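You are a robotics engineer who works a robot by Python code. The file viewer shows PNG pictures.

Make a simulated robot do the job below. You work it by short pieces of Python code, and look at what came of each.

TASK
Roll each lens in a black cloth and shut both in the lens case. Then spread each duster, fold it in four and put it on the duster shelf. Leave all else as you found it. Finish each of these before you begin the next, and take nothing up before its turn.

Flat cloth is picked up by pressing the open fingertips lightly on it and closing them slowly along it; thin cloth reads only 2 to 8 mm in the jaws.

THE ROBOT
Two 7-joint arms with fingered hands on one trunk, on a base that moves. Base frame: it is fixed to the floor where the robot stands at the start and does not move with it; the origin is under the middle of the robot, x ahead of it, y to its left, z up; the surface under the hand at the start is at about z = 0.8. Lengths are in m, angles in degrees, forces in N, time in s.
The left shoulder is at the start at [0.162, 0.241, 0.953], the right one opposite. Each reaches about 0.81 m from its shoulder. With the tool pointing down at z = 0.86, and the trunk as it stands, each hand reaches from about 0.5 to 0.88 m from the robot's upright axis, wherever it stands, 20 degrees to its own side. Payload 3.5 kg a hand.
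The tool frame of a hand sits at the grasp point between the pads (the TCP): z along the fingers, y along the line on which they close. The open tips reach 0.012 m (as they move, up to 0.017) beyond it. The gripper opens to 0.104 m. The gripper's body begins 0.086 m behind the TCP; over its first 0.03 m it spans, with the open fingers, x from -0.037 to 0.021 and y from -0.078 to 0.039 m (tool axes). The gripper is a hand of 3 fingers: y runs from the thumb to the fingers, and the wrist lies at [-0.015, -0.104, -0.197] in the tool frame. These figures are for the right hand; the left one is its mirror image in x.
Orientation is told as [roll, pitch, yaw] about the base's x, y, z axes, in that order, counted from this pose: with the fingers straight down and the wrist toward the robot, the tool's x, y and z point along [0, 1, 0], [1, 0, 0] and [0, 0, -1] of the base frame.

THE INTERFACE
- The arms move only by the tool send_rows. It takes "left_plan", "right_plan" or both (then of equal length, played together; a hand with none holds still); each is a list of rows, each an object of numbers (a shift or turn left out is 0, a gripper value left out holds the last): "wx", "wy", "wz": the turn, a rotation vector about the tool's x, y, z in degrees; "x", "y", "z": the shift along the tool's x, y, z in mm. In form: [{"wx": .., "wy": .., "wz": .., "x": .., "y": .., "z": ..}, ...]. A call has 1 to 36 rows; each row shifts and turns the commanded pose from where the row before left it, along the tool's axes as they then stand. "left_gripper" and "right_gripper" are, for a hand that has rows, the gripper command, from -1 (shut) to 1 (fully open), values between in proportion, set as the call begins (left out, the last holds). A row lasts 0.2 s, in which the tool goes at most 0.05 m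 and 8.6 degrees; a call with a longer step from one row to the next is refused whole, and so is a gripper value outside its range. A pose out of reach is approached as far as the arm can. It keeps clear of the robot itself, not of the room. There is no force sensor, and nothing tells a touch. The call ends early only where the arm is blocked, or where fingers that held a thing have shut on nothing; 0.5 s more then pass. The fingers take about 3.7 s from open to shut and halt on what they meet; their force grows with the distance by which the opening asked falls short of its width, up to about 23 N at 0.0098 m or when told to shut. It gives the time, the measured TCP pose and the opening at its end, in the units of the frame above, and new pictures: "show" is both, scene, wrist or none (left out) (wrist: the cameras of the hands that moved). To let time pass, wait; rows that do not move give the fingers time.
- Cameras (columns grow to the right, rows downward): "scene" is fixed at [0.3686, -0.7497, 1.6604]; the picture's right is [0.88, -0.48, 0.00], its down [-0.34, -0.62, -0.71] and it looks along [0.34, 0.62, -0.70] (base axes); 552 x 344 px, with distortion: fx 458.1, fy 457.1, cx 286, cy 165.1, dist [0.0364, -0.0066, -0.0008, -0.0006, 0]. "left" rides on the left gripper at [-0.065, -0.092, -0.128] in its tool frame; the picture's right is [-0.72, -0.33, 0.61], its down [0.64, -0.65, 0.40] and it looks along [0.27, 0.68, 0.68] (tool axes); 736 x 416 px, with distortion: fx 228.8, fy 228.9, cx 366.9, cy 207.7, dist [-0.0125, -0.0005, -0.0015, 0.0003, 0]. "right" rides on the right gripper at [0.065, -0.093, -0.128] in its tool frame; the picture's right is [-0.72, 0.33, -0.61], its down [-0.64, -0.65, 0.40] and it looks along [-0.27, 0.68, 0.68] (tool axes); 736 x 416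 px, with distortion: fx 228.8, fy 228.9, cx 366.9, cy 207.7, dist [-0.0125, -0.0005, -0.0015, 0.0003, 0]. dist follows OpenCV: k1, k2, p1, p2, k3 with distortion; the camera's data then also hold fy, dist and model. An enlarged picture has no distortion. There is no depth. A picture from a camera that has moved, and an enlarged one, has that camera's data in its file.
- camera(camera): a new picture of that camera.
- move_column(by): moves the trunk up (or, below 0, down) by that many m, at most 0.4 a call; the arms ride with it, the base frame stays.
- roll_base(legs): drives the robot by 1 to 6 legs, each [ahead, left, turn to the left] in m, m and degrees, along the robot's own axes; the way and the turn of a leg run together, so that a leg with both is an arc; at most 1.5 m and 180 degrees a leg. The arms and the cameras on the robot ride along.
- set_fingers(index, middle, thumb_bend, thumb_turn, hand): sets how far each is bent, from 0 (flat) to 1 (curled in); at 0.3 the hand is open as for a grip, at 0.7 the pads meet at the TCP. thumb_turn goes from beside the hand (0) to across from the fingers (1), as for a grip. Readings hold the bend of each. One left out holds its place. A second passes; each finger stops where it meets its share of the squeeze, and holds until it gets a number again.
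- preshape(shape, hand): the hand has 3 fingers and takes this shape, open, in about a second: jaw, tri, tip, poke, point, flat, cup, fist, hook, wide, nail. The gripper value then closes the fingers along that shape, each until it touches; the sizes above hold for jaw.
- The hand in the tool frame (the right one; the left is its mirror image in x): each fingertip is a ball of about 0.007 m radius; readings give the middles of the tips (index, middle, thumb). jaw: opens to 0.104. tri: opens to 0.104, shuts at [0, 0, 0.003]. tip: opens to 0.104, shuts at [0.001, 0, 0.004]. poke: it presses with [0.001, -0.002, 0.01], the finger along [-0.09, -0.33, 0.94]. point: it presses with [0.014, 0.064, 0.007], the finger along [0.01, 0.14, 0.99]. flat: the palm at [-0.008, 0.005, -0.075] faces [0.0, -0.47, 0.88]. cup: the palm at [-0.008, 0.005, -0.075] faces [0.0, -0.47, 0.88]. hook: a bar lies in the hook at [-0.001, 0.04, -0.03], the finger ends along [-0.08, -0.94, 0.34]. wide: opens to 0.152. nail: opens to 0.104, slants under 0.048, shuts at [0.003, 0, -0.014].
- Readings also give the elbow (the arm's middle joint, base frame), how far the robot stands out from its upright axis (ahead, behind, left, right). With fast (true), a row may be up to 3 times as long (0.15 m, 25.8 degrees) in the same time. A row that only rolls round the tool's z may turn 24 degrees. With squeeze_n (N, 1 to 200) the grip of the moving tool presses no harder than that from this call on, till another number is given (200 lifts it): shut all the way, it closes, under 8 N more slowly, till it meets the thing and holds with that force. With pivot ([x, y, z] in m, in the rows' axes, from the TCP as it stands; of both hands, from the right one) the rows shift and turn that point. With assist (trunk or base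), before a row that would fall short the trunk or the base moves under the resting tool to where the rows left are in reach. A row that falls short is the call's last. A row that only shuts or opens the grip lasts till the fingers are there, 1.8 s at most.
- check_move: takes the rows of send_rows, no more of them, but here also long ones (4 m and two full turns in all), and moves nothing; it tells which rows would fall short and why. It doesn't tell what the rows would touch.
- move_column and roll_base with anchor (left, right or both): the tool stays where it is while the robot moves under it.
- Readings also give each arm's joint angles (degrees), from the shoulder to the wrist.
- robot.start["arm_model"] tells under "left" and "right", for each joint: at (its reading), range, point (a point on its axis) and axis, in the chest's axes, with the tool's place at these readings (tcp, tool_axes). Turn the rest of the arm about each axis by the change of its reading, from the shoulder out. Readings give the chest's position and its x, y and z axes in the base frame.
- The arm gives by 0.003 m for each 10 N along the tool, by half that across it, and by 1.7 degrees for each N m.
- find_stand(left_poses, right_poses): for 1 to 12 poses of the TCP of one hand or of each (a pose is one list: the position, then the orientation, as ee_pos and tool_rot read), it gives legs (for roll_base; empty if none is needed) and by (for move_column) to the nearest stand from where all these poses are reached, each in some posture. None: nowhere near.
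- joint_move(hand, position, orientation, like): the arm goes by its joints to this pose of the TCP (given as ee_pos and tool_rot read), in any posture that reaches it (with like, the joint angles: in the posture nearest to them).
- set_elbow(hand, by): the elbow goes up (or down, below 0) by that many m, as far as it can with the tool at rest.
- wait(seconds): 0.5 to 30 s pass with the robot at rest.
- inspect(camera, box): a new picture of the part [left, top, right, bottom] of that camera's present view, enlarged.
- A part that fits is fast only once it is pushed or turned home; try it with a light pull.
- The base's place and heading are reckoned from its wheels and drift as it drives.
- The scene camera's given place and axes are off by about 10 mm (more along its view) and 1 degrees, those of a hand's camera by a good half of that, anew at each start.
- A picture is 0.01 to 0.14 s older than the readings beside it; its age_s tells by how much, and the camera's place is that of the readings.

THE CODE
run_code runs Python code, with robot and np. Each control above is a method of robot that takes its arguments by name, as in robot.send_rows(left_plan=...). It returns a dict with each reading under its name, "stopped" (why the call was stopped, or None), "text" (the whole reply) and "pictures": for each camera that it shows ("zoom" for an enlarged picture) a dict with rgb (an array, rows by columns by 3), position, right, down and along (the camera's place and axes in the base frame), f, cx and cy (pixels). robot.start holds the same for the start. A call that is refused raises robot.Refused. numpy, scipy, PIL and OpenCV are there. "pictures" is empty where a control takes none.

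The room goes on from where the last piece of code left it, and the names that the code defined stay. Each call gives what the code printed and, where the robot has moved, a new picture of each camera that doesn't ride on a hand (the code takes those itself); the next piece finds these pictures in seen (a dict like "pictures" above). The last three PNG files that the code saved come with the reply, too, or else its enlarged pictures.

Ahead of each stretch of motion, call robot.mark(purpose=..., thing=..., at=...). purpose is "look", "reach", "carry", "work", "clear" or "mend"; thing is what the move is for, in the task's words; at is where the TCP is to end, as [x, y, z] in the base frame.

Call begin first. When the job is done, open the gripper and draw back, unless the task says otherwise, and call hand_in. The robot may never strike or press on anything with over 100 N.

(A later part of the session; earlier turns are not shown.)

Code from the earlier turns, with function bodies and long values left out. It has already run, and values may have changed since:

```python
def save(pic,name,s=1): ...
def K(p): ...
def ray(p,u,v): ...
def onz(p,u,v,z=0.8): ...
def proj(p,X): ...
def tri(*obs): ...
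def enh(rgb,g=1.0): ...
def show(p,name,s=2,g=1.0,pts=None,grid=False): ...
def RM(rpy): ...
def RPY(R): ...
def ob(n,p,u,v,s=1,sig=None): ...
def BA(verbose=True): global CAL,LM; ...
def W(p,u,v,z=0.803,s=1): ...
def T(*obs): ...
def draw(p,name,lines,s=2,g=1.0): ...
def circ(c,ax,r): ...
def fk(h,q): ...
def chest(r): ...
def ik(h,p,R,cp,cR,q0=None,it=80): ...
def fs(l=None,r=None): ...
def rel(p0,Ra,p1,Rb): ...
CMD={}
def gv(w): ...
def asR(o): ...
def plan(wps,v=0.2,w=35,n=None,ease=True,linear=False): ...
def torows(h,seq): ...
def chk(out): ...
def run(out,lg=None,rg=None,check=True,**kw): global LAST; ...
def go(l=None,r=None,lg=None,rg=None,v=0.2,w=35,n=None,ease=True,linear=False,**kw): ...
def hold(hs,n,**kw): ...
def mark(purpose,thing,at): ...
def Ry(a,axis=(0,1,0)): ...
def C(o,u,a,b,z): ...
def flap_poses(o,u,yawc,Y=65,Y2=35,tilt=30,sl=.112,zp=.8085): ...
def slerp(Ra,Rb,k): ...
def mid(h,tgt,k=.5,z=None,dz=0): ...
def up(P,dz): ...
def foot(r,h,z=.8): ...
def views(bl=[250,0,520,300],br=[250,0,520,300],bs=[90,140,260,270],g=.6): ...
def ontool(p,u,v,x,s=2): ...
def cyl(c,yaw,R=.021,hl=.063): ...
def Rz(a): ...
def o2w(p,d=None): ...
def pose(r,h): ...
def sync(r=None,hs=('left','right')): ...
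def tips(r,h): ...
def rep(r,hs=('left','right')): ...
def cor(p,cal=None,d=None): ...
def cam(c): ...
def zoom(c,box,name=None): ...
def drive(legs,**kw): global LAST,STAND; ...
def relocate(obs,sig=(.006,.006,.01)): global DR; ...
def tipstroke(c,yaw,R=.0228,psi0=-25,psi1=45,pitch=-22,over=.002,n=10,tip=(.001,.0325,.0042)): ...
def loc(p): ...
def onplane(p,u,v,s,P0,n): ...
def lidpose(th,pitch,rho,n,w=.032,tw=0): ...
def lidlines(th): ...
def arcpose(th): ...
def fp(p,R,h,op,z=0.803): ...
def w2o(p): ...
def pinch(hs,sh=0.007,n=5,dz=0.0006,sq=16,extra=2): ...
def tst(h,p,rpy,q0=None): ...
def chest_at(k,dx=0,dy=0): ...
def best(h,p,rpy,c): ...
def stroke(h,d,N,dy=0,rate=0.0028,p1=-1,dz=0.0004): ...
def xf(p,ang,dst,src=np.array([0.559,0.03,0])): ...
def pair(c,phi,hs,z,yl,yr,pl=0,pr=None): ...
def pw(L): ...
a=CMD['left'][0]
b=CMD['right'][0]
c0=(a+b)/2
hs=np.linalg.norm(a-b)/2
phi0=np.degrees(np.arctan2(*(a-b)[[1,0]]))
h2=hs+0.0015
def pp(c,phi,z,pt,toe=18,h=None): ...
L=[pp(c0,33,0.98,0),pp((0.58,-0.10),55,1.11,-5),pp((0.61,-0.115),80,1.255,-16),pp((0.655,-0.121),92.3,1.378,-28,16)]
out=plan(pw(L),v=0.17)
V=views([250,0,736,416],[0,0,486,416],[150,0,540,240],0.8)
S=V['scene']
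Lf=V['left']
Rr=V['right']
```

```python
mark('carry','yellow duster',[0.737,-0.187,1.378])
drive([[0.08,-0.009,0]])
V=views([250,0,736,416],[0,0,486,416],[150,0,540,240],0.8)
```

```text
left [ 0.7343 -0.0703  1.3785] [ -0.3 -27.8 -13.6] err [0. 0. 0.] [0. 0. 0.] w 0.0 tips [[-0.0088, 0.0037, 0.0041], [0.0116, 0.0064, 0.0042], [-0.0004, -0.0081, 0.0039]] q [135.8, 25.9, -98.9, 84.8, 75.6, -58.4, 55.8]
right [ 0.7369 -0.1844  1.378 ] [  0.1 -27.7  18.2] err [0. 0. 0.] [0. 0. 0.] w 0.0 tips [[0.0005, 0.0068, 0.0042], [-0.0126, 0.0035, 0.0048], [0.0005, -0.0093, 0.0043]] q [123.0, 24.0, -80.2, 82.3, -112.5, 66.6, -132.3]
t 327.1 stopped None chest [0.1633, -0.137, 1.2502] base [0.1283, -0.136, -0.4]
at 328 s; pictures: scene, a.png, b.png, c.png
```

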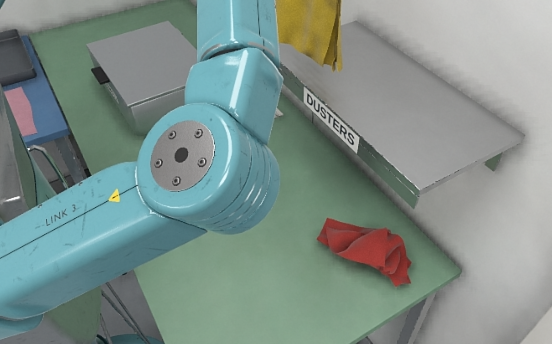

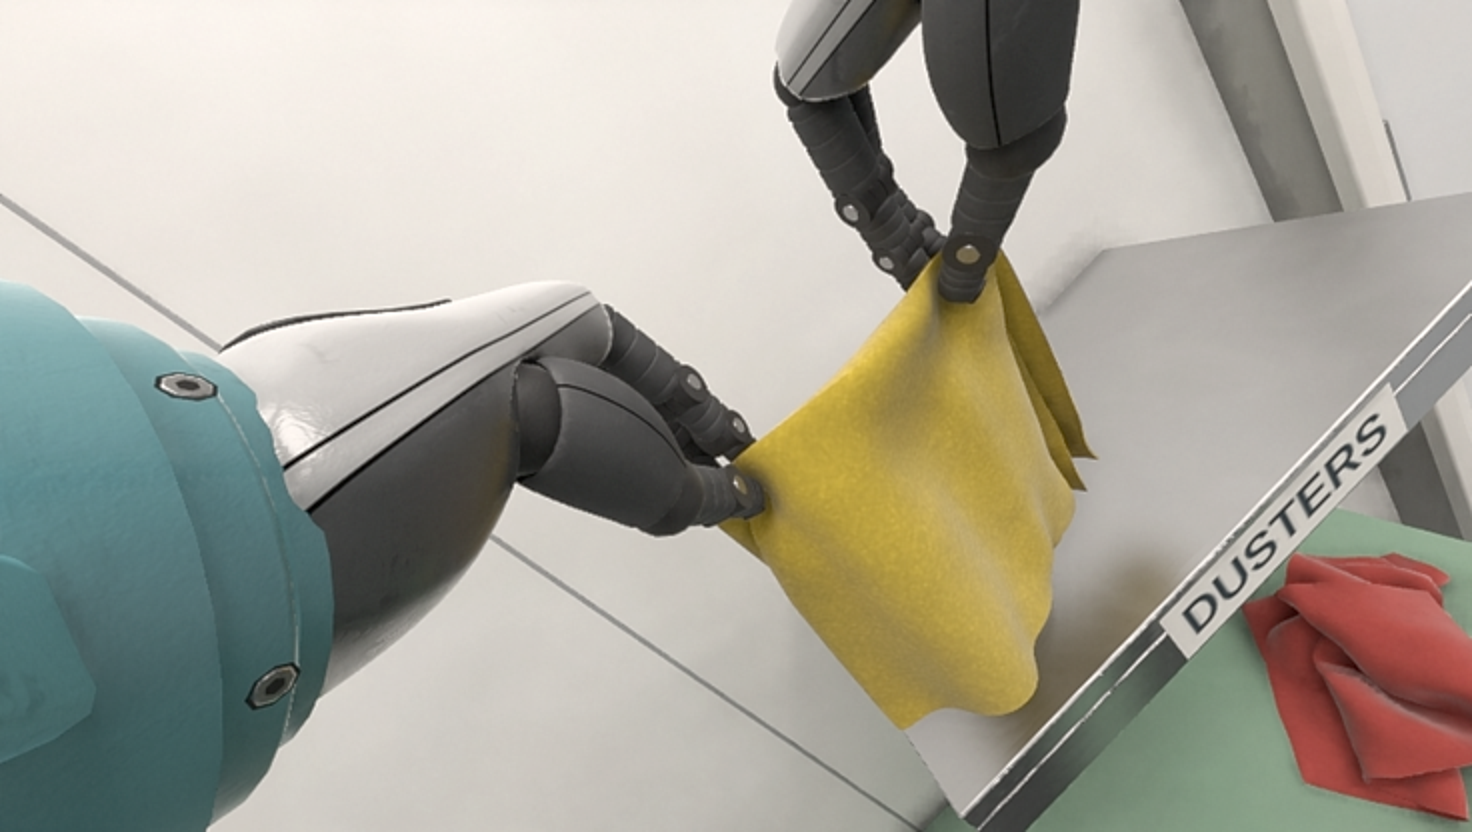

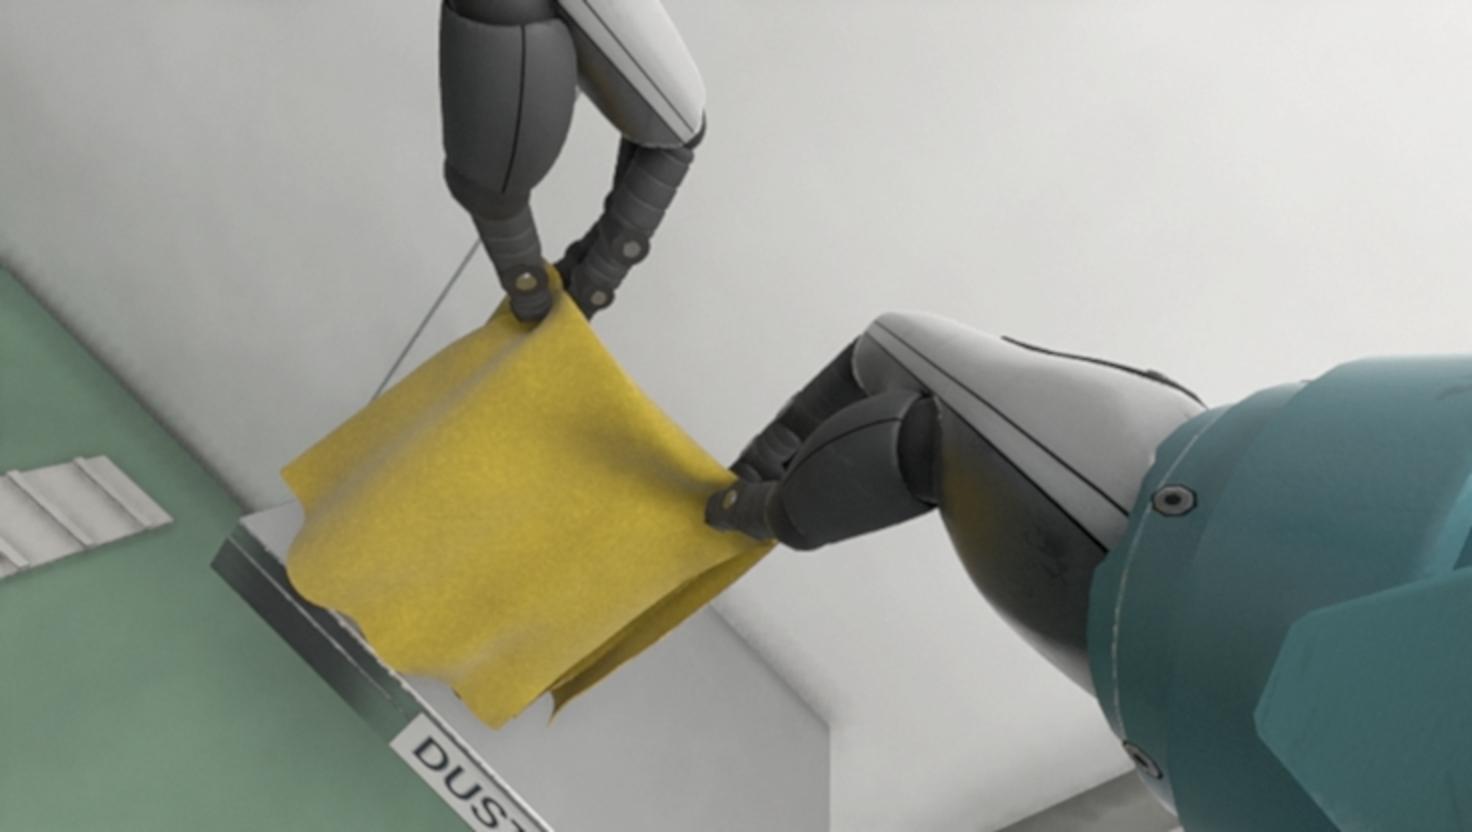

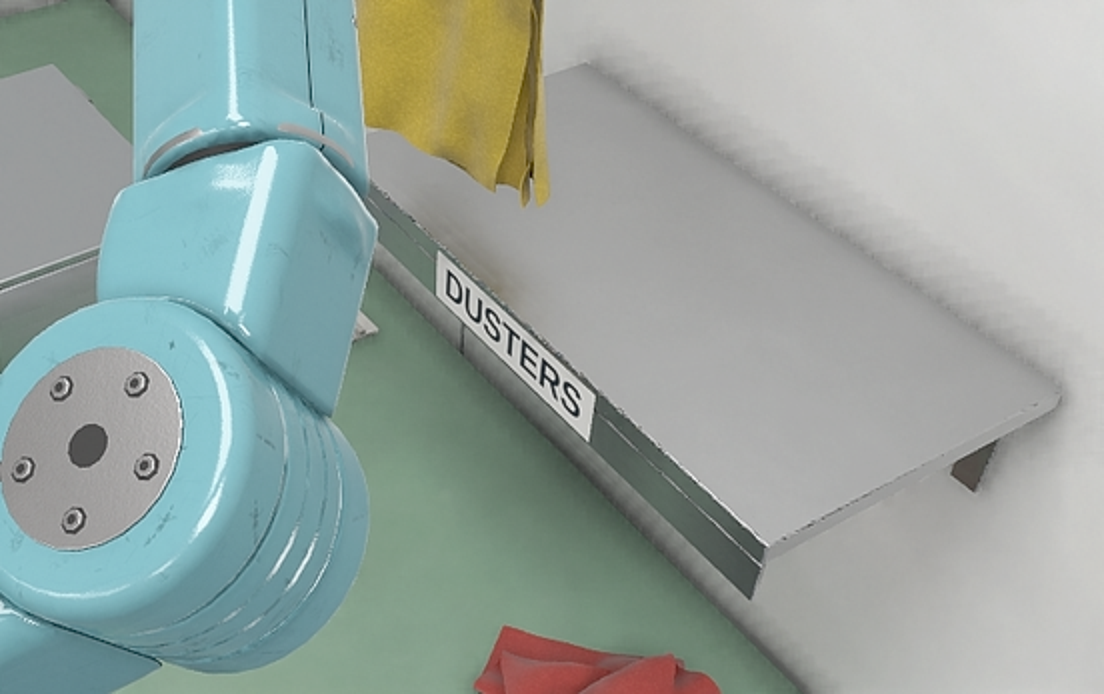

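```python
Lf=V['left'];Rr=V['right']
LM['sh_brt']=np.array([0.9535,-0.4435,1.1755])
print(T((Lf,962,818,2),(Rr,241,518,2)),T((Lf,1103,250,2),(Rr,829,728,2)),W(Rr,424,714,1.1742,2))
relocate([(LM['sh_brt'],Lf,1103,250,2),(LM['sh_brt'],Rr,829,728,2),(LM['lab_rt'],Lf,1390,383,2),(LM['r_l'],Lf,1303,784,2),(LM['tray_nr'],Rr,0,580,2)][:4])
print(CMD['left'][0],CMD['right'][0])
h3=h2+0.001
L=[pp((0.741,-0.128),92.3,1.350,-28,16,h3),pp((0.772,-0.128),92.3,1.315,-27,16,h3),pp((0.828,-0.127),92.3,1.264,-26,16,h3),pp((0.874,-0.126),92.3,1.224,-25,16,h3),pp((0.896,-0.125),92.3,1.204,-24,16,h3)]
out=plan(pw(L),v=0.10);print(len(out['left']),chk(out))
```

```text
(array([ 0.7111, -0.0249,  1.1799]), [0.0002, 0.0002]) (array([ 0.9482, -0.4392,  1.179 ]), [0.0007, 0.0007]) [ 0.7177 -0.1602  1.1742]
drift [ 0.0021 -0.0069] 0.6279453283907439 res [1.  0.1 0.9 1.8]
[ 0.7358 -0.0723  1.3785] [ 0.7385 -0.1864  1.378 ]
15 ['every row is in reach']
at 330 s; pictures: scene
```

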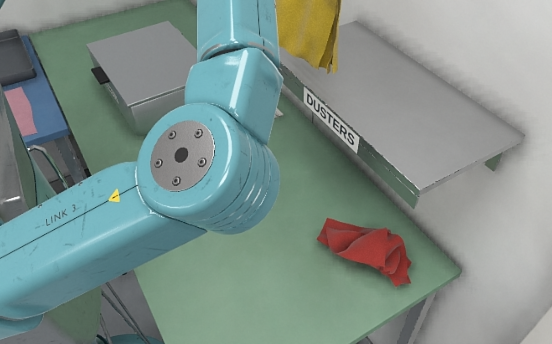

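```python
L[-1]=pp((0.894,-0.125),92.3,1.206,-24,16,h3)
out=plan(pw(L),v=0.10)
mark('carry','yellow duster',L[-1][1][0])
run(out)
V=views([250,0,736,416],[0,0,486,416],[230,0,470,150],0.8)
```

```text
left [ 0.8907 -0.068   1.2061] [ -0.1 -24.2 -13.8] err [-1.  -0.7  0.1] [-0.1 -0.2 -0.1] w 0.0 tips [[-0.0088, 0.0037, 0.0041], [0.0116, 0.0064, 0.0042], [-0.0004, -0.0081, 0.0039]] q [109.2, 9.7, -100.3, 45.3, 75.2, -38.4, 34.7]
right [ 0.8958 -0.1818  1.2058] [  0.1 -24.1  18.3] err [-0.6  0.9 -0.2] [ 0.1 -0.1  0.1] w 0.0 tips [[0.0005, 0.0068, 0.0042], [-0.0126, 0.0035, 0.0048], [0.0025, -0.0088, 0.0035]] q [103.3, 4.3, -84.0, 36.2, -109.6, 41.5, -158.6]
t 333.6 stopped None chest [0.1628, -0.1368, 1.251] base [0.1287, -0.1361, -0.4]
at 334 s; pictures: scene, a.png, b.png, c.png
```

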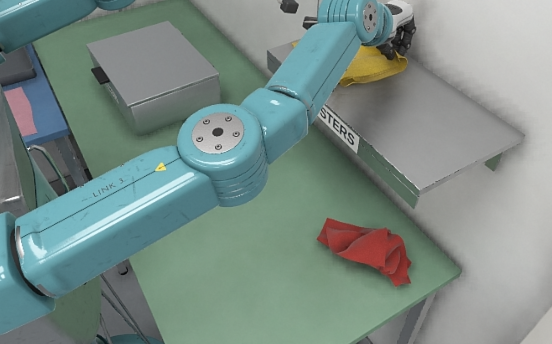

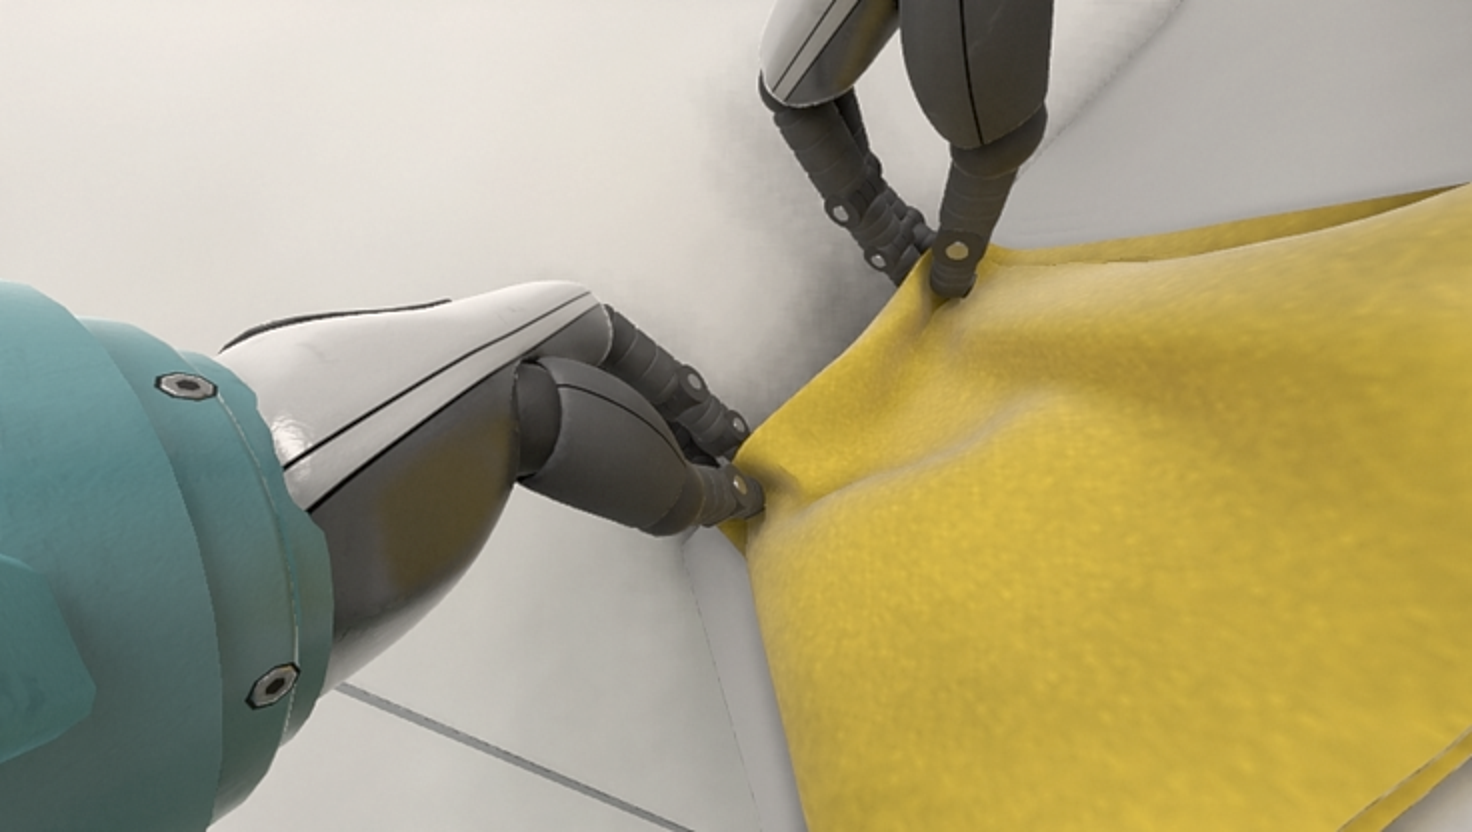

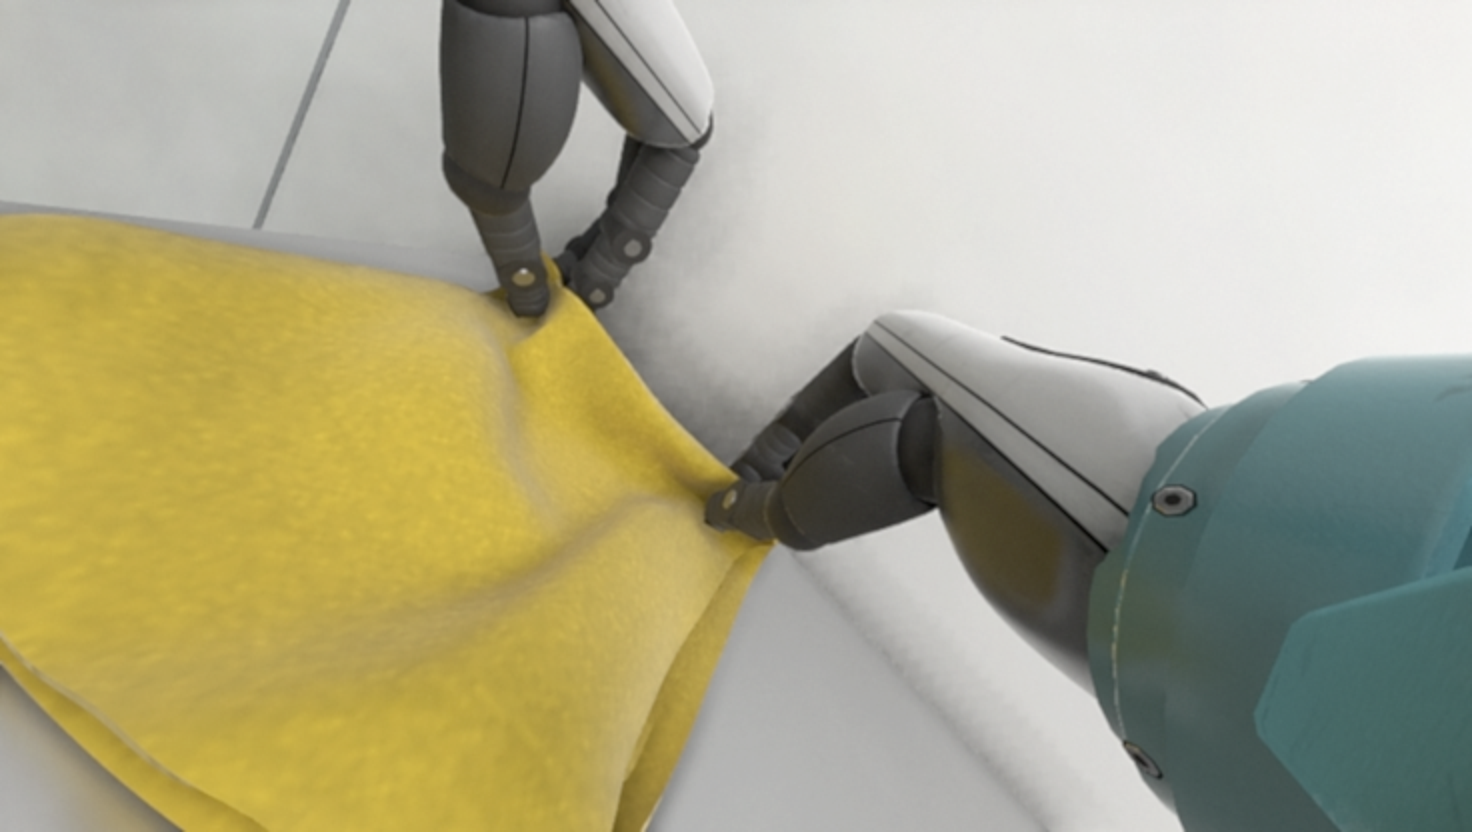

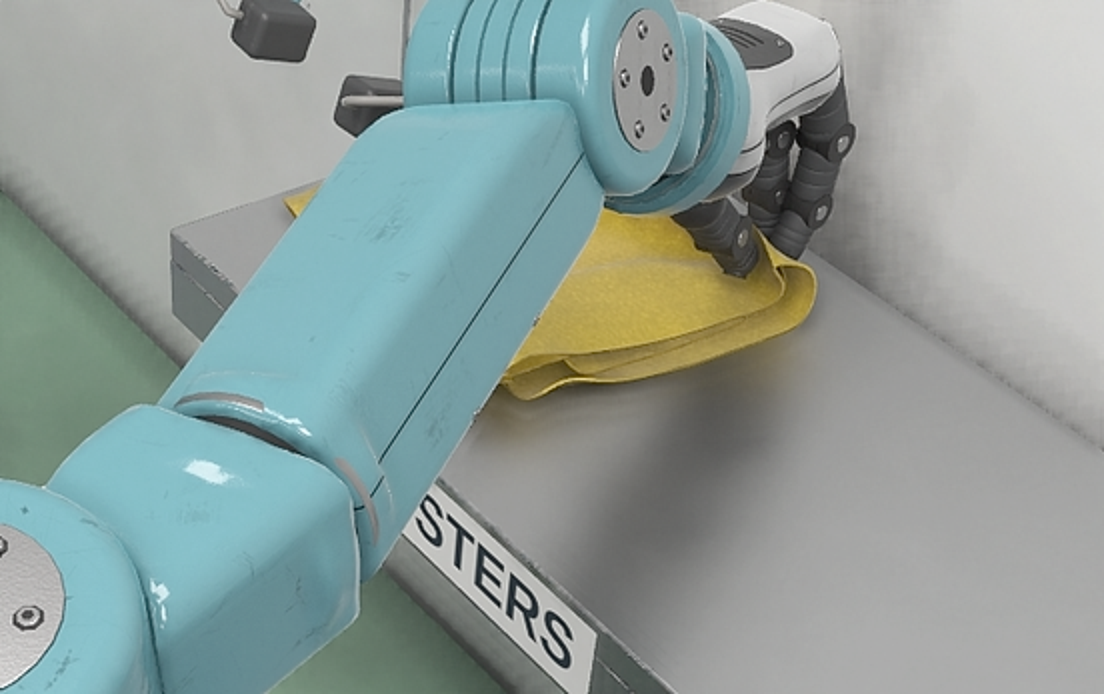

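```python
a=CMD['left'][0];b=CMD['right'][0]
seq=[(0,0.0015,-24),(0,0.004,-25),(0,0.009,-26),(-0.001,0.02,-27),(-0.005,0.038,-27),(-0.02,0.058,-26),(-0.05,0.072,-24),(-0.085,0.08,-22),(-0.12,0.083,-20),(-0.14,0.083,-19)]
out={'left':[],'right':[]}
for i,(dx,dz,pt) in enumerate(seq):
    sp=0.0 if i<4 else 0.004*(i-3)
    out['left'].append((a+[dx,sp,dz],RM([0,pt,-13.7])));out['right'].append((b+[dx,-sp,dz],RM([0,pt,18.3])))
mark('clear','yellow duster',out['right'][-1][0])
run(out,lg=gv(0.024),rg=gv(0.024))
V=views([250,0,736,416],[0,0,486,416],[250,0,450,130],0.8)
```

```text
left [ 0.7516 -0.0431  1.2895] [ -0.1 -19.4 -13.5] err [-0.   0.2  0.5] [-0.2 -0.4  0.2] w 0.0251 tips [[-0.0064, 0.0194, 0.0036], [0.0115, 0.0206, 0.0034], [-0.0004, -0.0209, 0.0022]] q [129.0, 29.1, -102.6, 86.6, 76.8, -56.2, 53.0]
right [ 0.7558 -0.2068  1.289 ] [ -0.1 -18.8  18.2] err [-0.5 -0.1  0. ] [-0.2  0.2 -0.1] w 0.0245 tips [[0.0056, 0.0194, 0.0036], [-0.0111, 0.019, 0.0038], [0.0004, -0.0205, 0.0031]] q [116.4, 26.1, -84.1, 82.6, -110.5, 65.1, -134.8]
t 336.1 stopped None chest [0.1632, -0.1369, 1.2505] base [0.1287, -0.1361, -0.4]
at 336 s; pictures: scene, a.png, b.png, c.png
```

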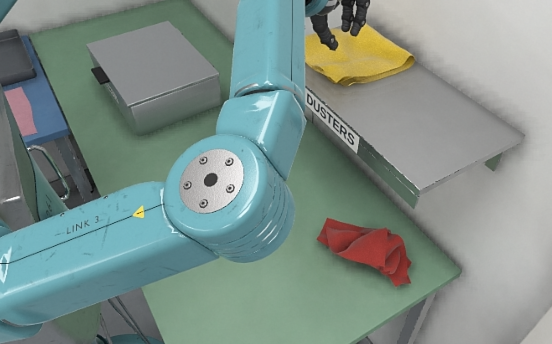

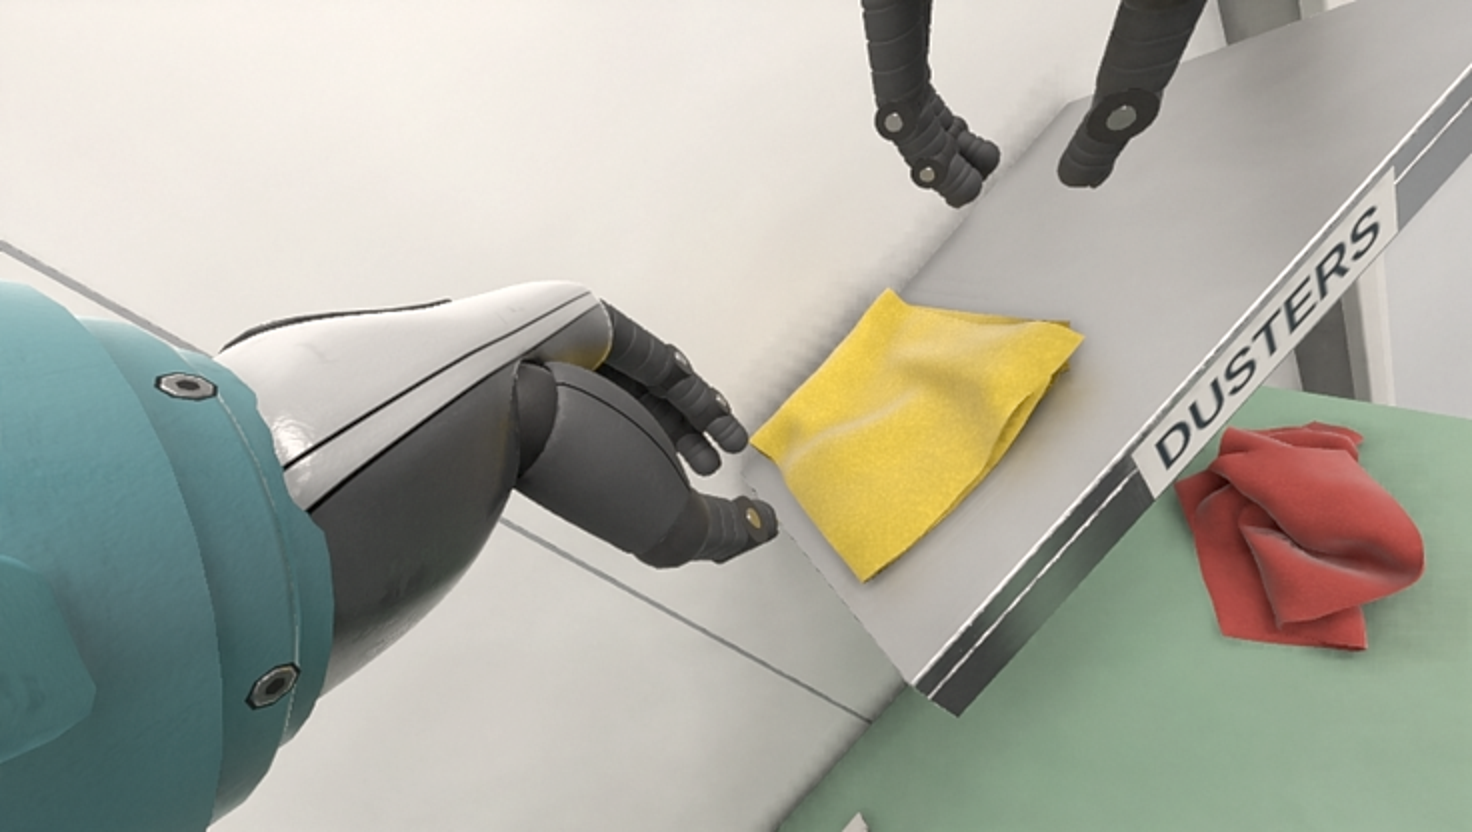

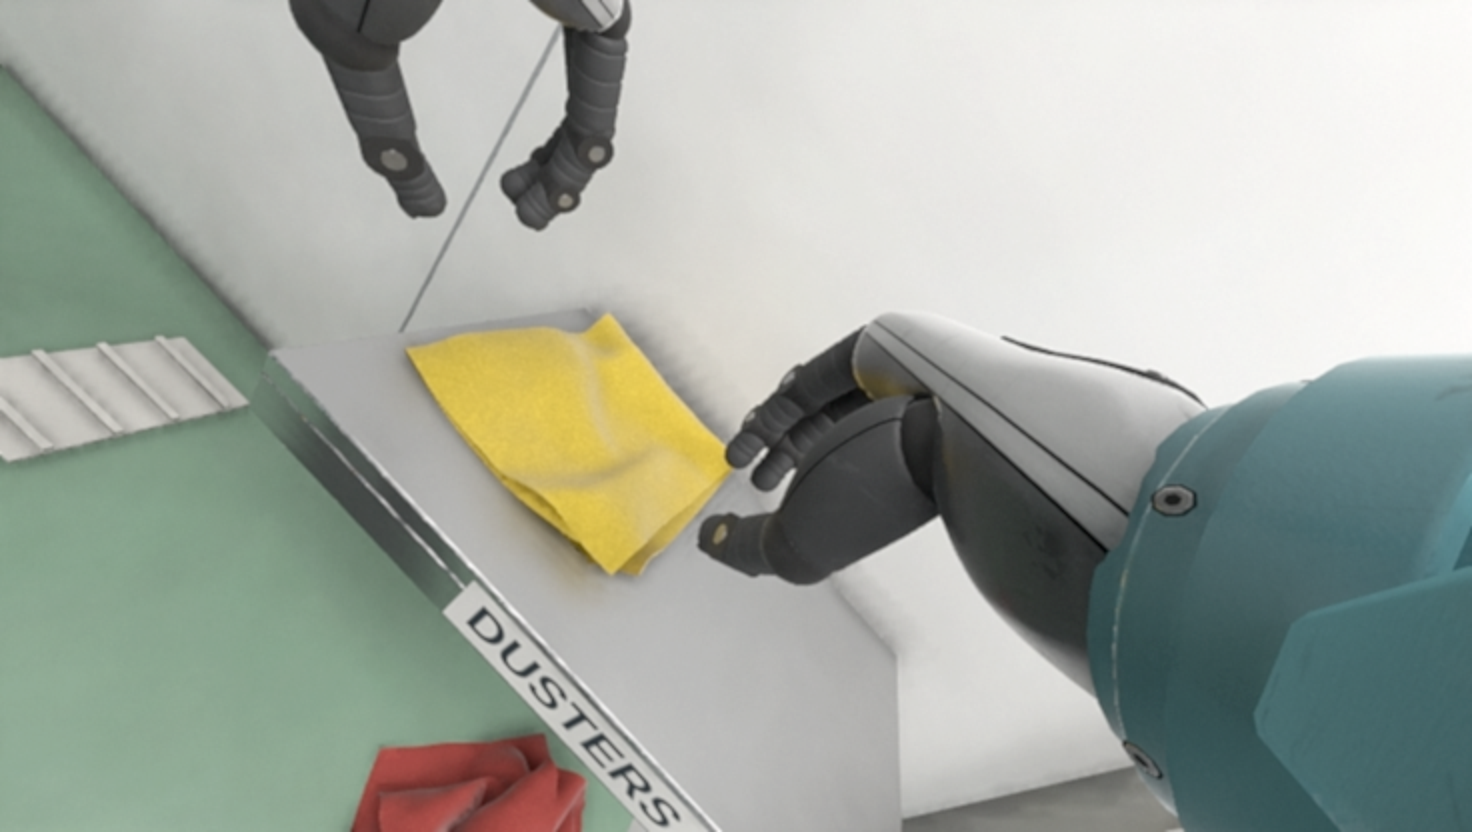

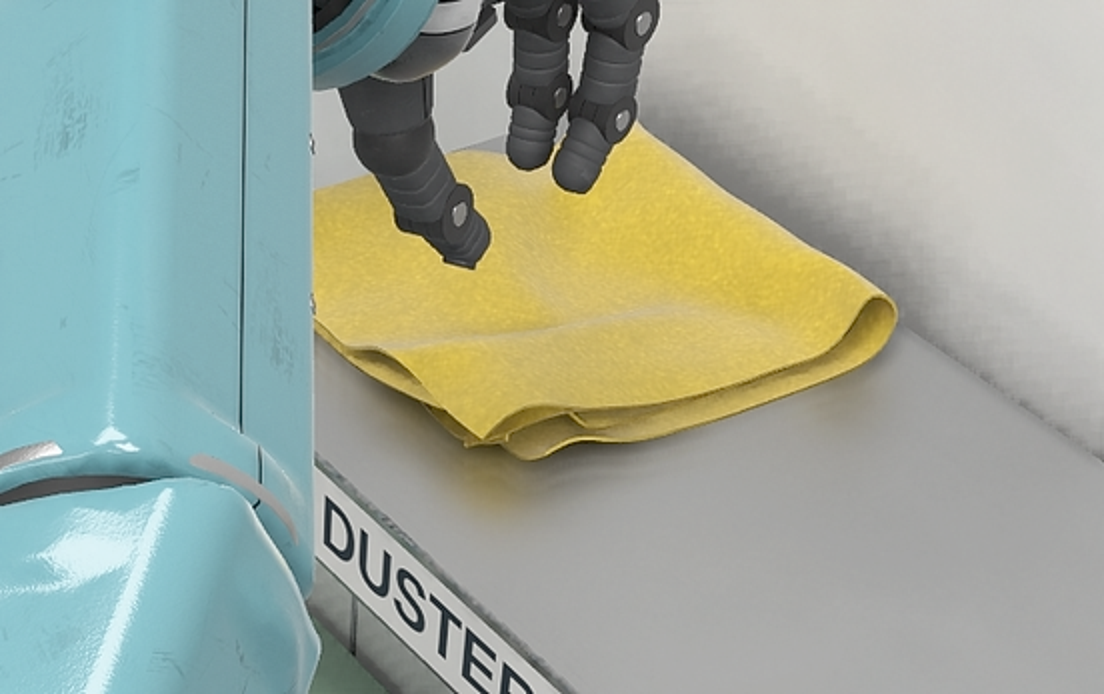

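```python
S=V['scene'];Lf=V['left'];Rr=V['right']
print('nl',T((Lf,864,583,2),(Rr,406,349,2)));print('nr',T((Lf,1085,336,2),(Rr,612,574,2),(S,482,442,2)))
print('fl',T((Lf,750,441,2),(Rr,608,313,2)));print('fr',T((Lf,889,288,2),(S,888,298,2)));print('nr low',T((Lf,1070,321,2),(Rr,641,573,2),(S,530,461,2)))
print('hump',T((Lf,1030,392,2),(Rr,530,490,2),(S,380,348,2)))
ZR={'s':zoom('scene',[310,208,420,296]),'l':zoom('left',[555,125,655,255])}
show(ZR['s'],'a.png',2.5,0.8);show(ZR['l'],'b.png',2,0.8)
```

```text
nl (array([ 0.7589, -0.0402,  1.1865]), [0.0004, 0.0004])
nr (array([ 0.7613, -0.202 ,  1.1931]), [0.0004, 0.0007, 0.0004])
fl (array([ 0.9089, -0.0448,  1.2063]), [0.0001, 0.0001])
fr (array([ 0.9191, -0.2111,  1.2021]), [0.0001, 0.0001])
nr low (array([ 0.7761, -0.2124,  1.1896]), [0.0008, 0.0028, 0.0035])
hump (array([ 0.7477, -0.1525,  1.2076]), [0.0052, 0.0085, 0.0048])
at 336 s; pictures: a.png, b.png
```

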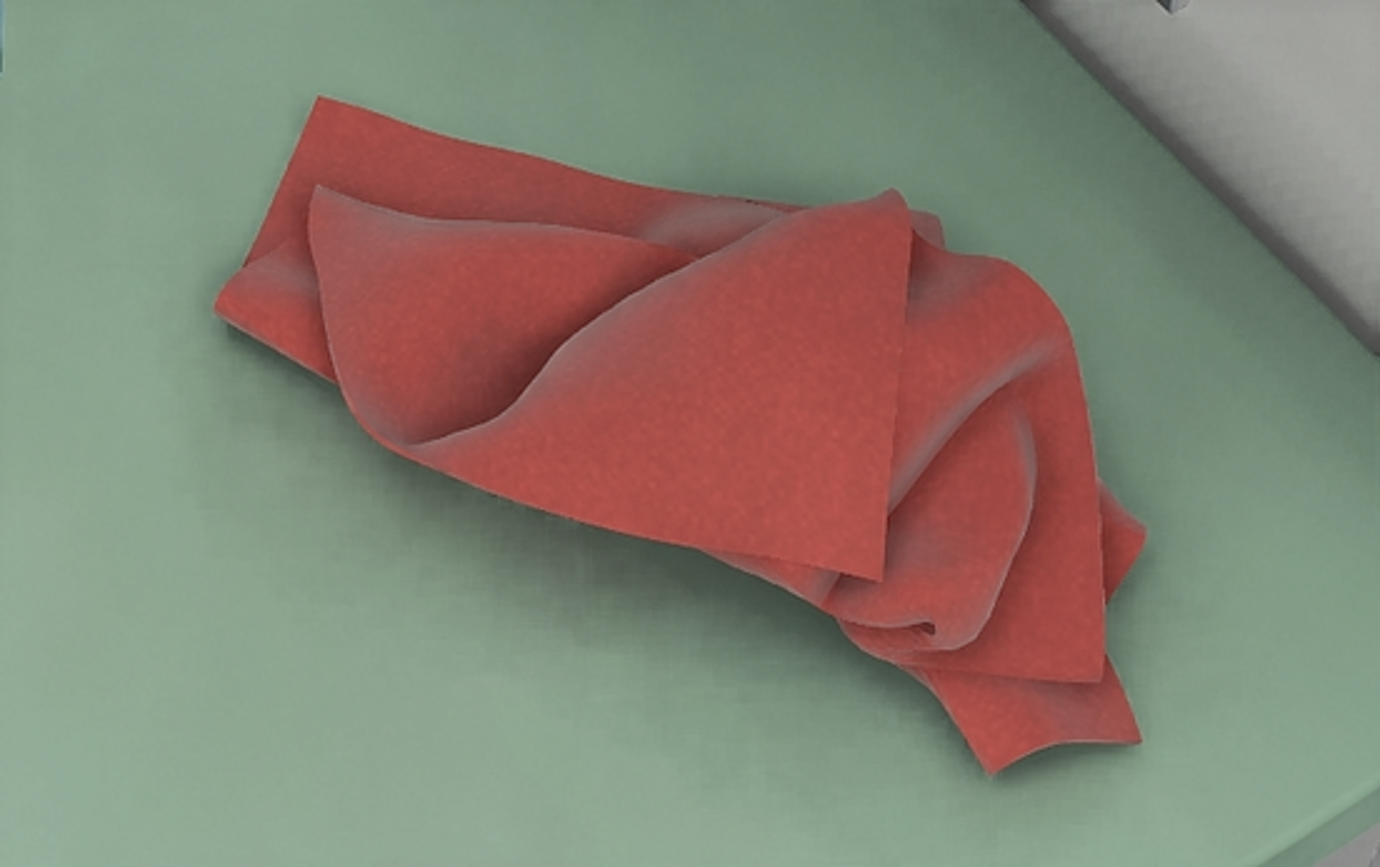

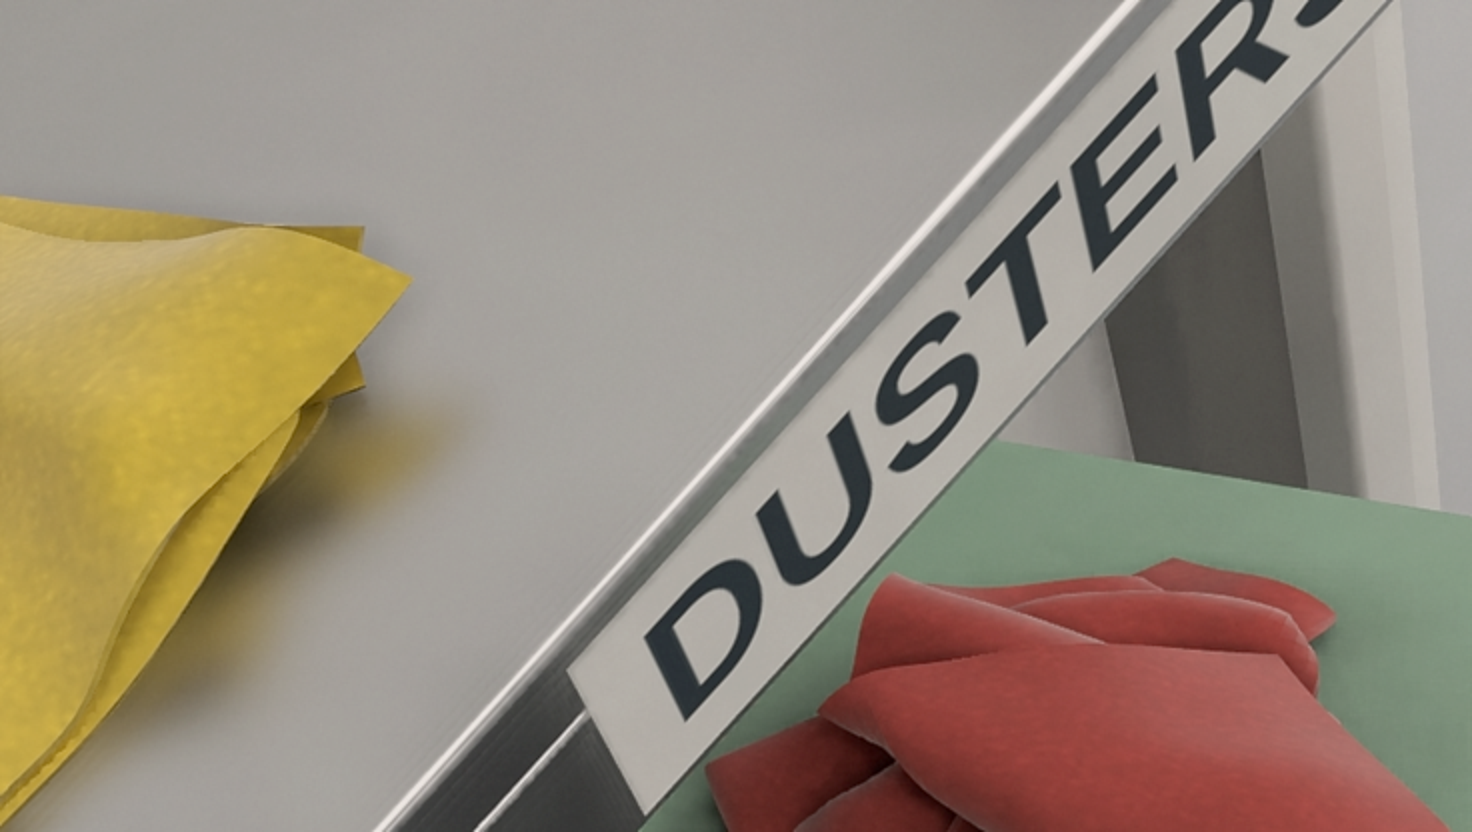

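```python
ZR['l']=zoom('left',[600,165,720,275]);show(ZR['l'],'b.png',2,0.7)
ZR['s2']=zoom('scene',[378,245,422,293]);show(ZR['s2'],'a.png',2,0.7)
Sc=cam('scene');print('leg foot',W(Sc,124,272,0.0),'table corners',W(Sc,461,272,0.799),W(Sc,166,343,0.799),W(Sc,325,344,0.799))
s=ZR['s']
for n,uv in [('E',(320,97)),('EF',(247,262)),('EH1',(430,132)),('EH2',(620,177)),('EH3',(800,205)),('H',(1142,742)),('H1',(1107,655)),('H2',(992,775)),('H3',(930,690)),('w',(1146,530)),('w2',(1107,603))]: print(n,W(s,*uv,0.802,2.5))
```

```text
leg foot [ 0.2635  0.4796 -0.    ] table corners [ 0.9429 -0.4553  0.799 ] [ 0.3445 -0.2983  0.799 ] [ 0.6072 -0.4472  0.799 ]
E [ 0.7717 -0.1964  0.802 ]
EF [ 0.731  -0.2288  0.802 ]
EH1 [ 0.7888 -0.2179  0.802 ]
EH2 [ 0.8205 -0.2508  0.802 ]
EH3 [ 0.8526 -0.278   0.802 ]
H [ 0.8313 -0.4269  0.802 ]
H1 [ 0.8383 -0.4068  0.802 ]
H2 [ 0.7987 -0.4177  0.802 ]
H3 [ 0.7998 -0.3951  0.802 ]
w [ 0.8659 -0.3865  0.802 ]
w2 [ 0.8466 -0.3968  0.802 ]
at 336 s; pictures: b.png, a.png
```

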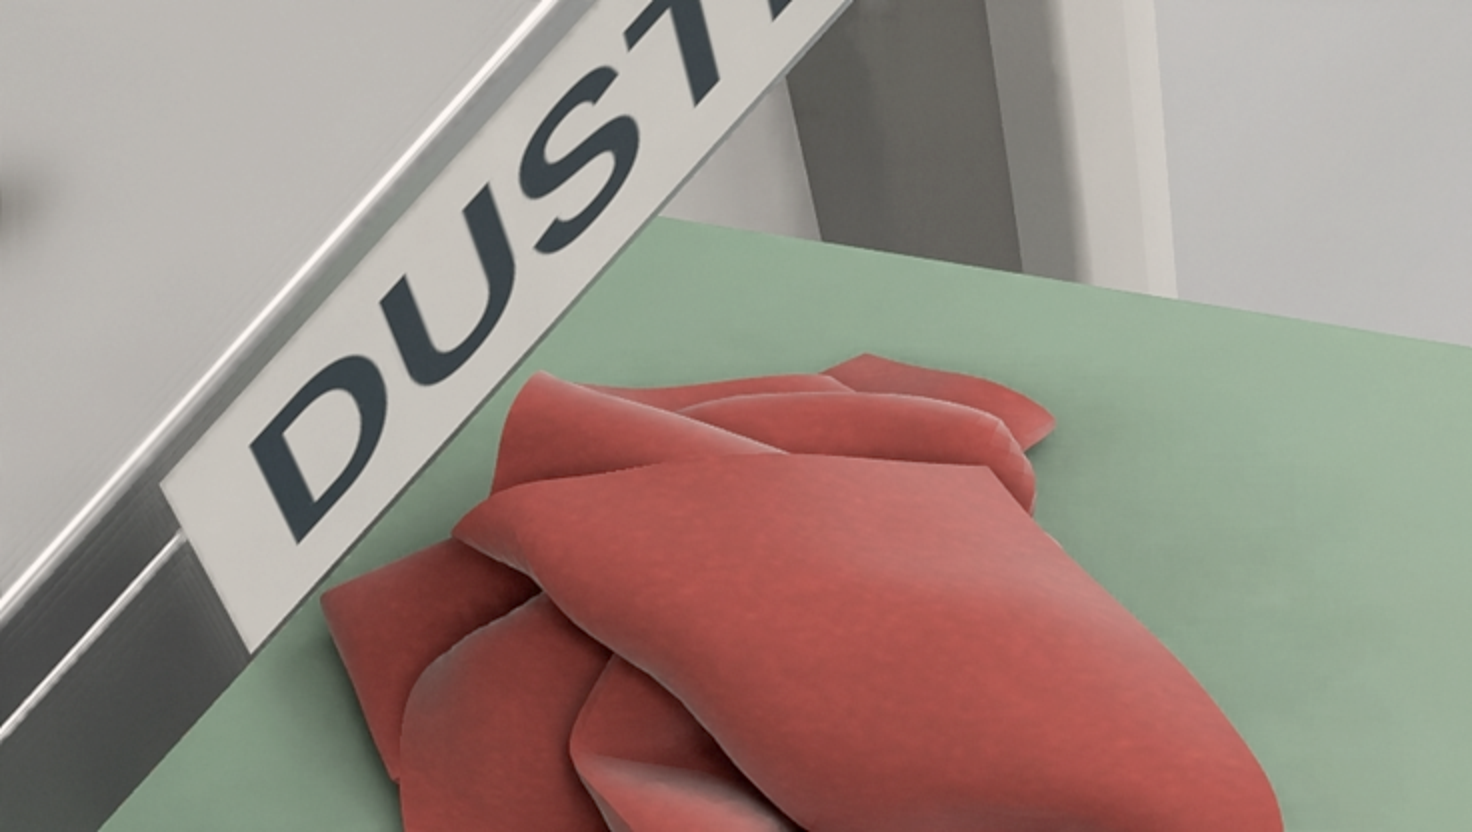

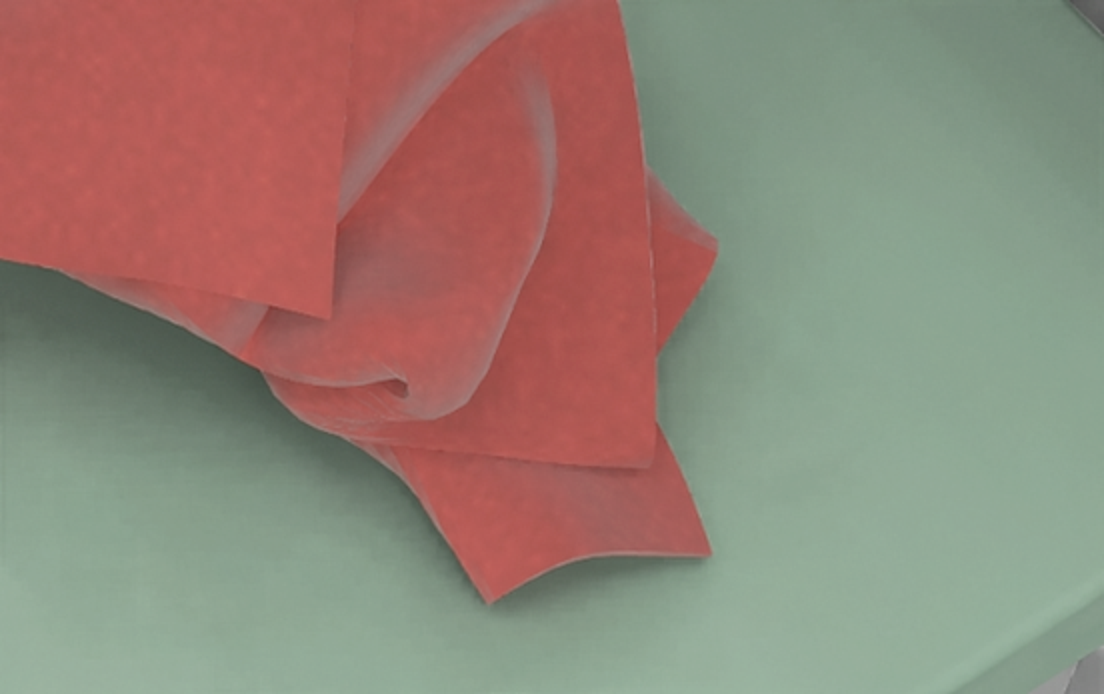

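```python
mark('reach','red duster',[0.785,-0.222,0.811])
drive([[-0.070,-0.147,0]])
out=plan({'left':[([0.635,-0.175,1.25],[0,-12,-22]),([0.615,-0.14,1.11],[0,0,-38])],'right':[([0.625,-0.39,1.26],[0,-12,18]),([0.56,-0.47,1.14],[0,0,15])]},v=0.18)
print(len(out['left']),chk(out))
run(out,lg=gv(0.034),rg=gv(0.034))
LAST=robot.move_column(by=-0.215);sync();rep(LAST)
V=views([300,0,736,416],[100,0,536,300],[250,160,460,310],0.8)
```

```text
left [ 0.682  -0.1886  1.2893] [  0.  -19.1 -13.4] err [0. 0. 0.] [0. 0. 0.] w 0.0251 tips [[-0.0064, 0.0194, 0.0036], [0.0115, 0.0206, 0.0034], [-0.0004, -0.0209, 0.0022]] q [129.0, 28.9, -102.6, 86.3, 77.1, -56.5, 52.8]
right [ 0.6867 -0.3521  1.2891] [  0.  -18.9  18.3] err [0. 0. 0.] [0. 0. 0.] w 0.0245 tips [[0.0056, 0.0194, 0.0036], [-0.0111, 0.019, 0.0038], [0.0004, -0.0205, 0.0031]] q [116.3, 26.2, -84.1, 82.8, -110.6, 64.9, -134.7]
t 338.0 stopped None chest [0.0924, -0.2823, 1.2505] base [0.0571, -0.2814, -0.4]
9 ['every row is in reach']
left [ 0.6143 -0.1408  1.1098] [  0.2  -0.2 -38.1] err [-0.7 -0.8 -0.2] [ 0.  -0.3 -0.1] w 0.0338 tips [[-0.0054, 0.0247, 0.004], [0.0106, 0.0234, 0.0035], [-0.0003, -0.0242, 0.0026]] q [113.4, 42.3, -104.4, 96.4, 92.2, -50.6, 17.6]
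right [ 0.5598 -0.4707  1.1395] [-0.1 -0.4 15.1] err [-0.2 -0.7 -0.5] [ 0.  -0.4  0.1] w 0.0338 tips [[0.0062, 0.024, 0.0042], [-0.0108, 0.0249, 0.0041], [0.0002, -0.0248, 0.0032]] q [108.1, 52.8, -88.2, 116.6, -106.9, 73.4, -127.5]
t 340.4 stopped None chest [0.0917, -0.283, 1.2514] base [0.057, -0.2816, -0.4]
left [ 0.6148 -0.1405  0.8954] [  0.1   0.2 -37.9] err [0. 0. 0.] [0. 0. 0.] w 0.0338 tips [[-0.0054, 0.0247, 0.004], [0.0106, 0.0234, 0.0035], [-0.0003, -0.0242, 0.0026]] q [93.6, 47.0, -59.8, 115.5, 73.2, -78.8, 25.9]
right [ 0.5598 -0.4705  0.9253] [-0.1 -0.2 15. ] err [0. 0. 0.] [0. 0. 0.] w 0.0338 tips [[0.0062, 0.024, 0.0042], [-0.0108, 0.0249, 0.0041], [0.0002, -0.0248, 0.0032]] q [99.7, 55.1, -59.3, 132.9, -109.5, 92.3, -122.4]
t 343.6 stopped None chest [0.167, -0.2832, 1.0358] base [0.057, -0.2816, -0.4]
at 344 s; pictures: scene, a.png, b.png, c.png
```

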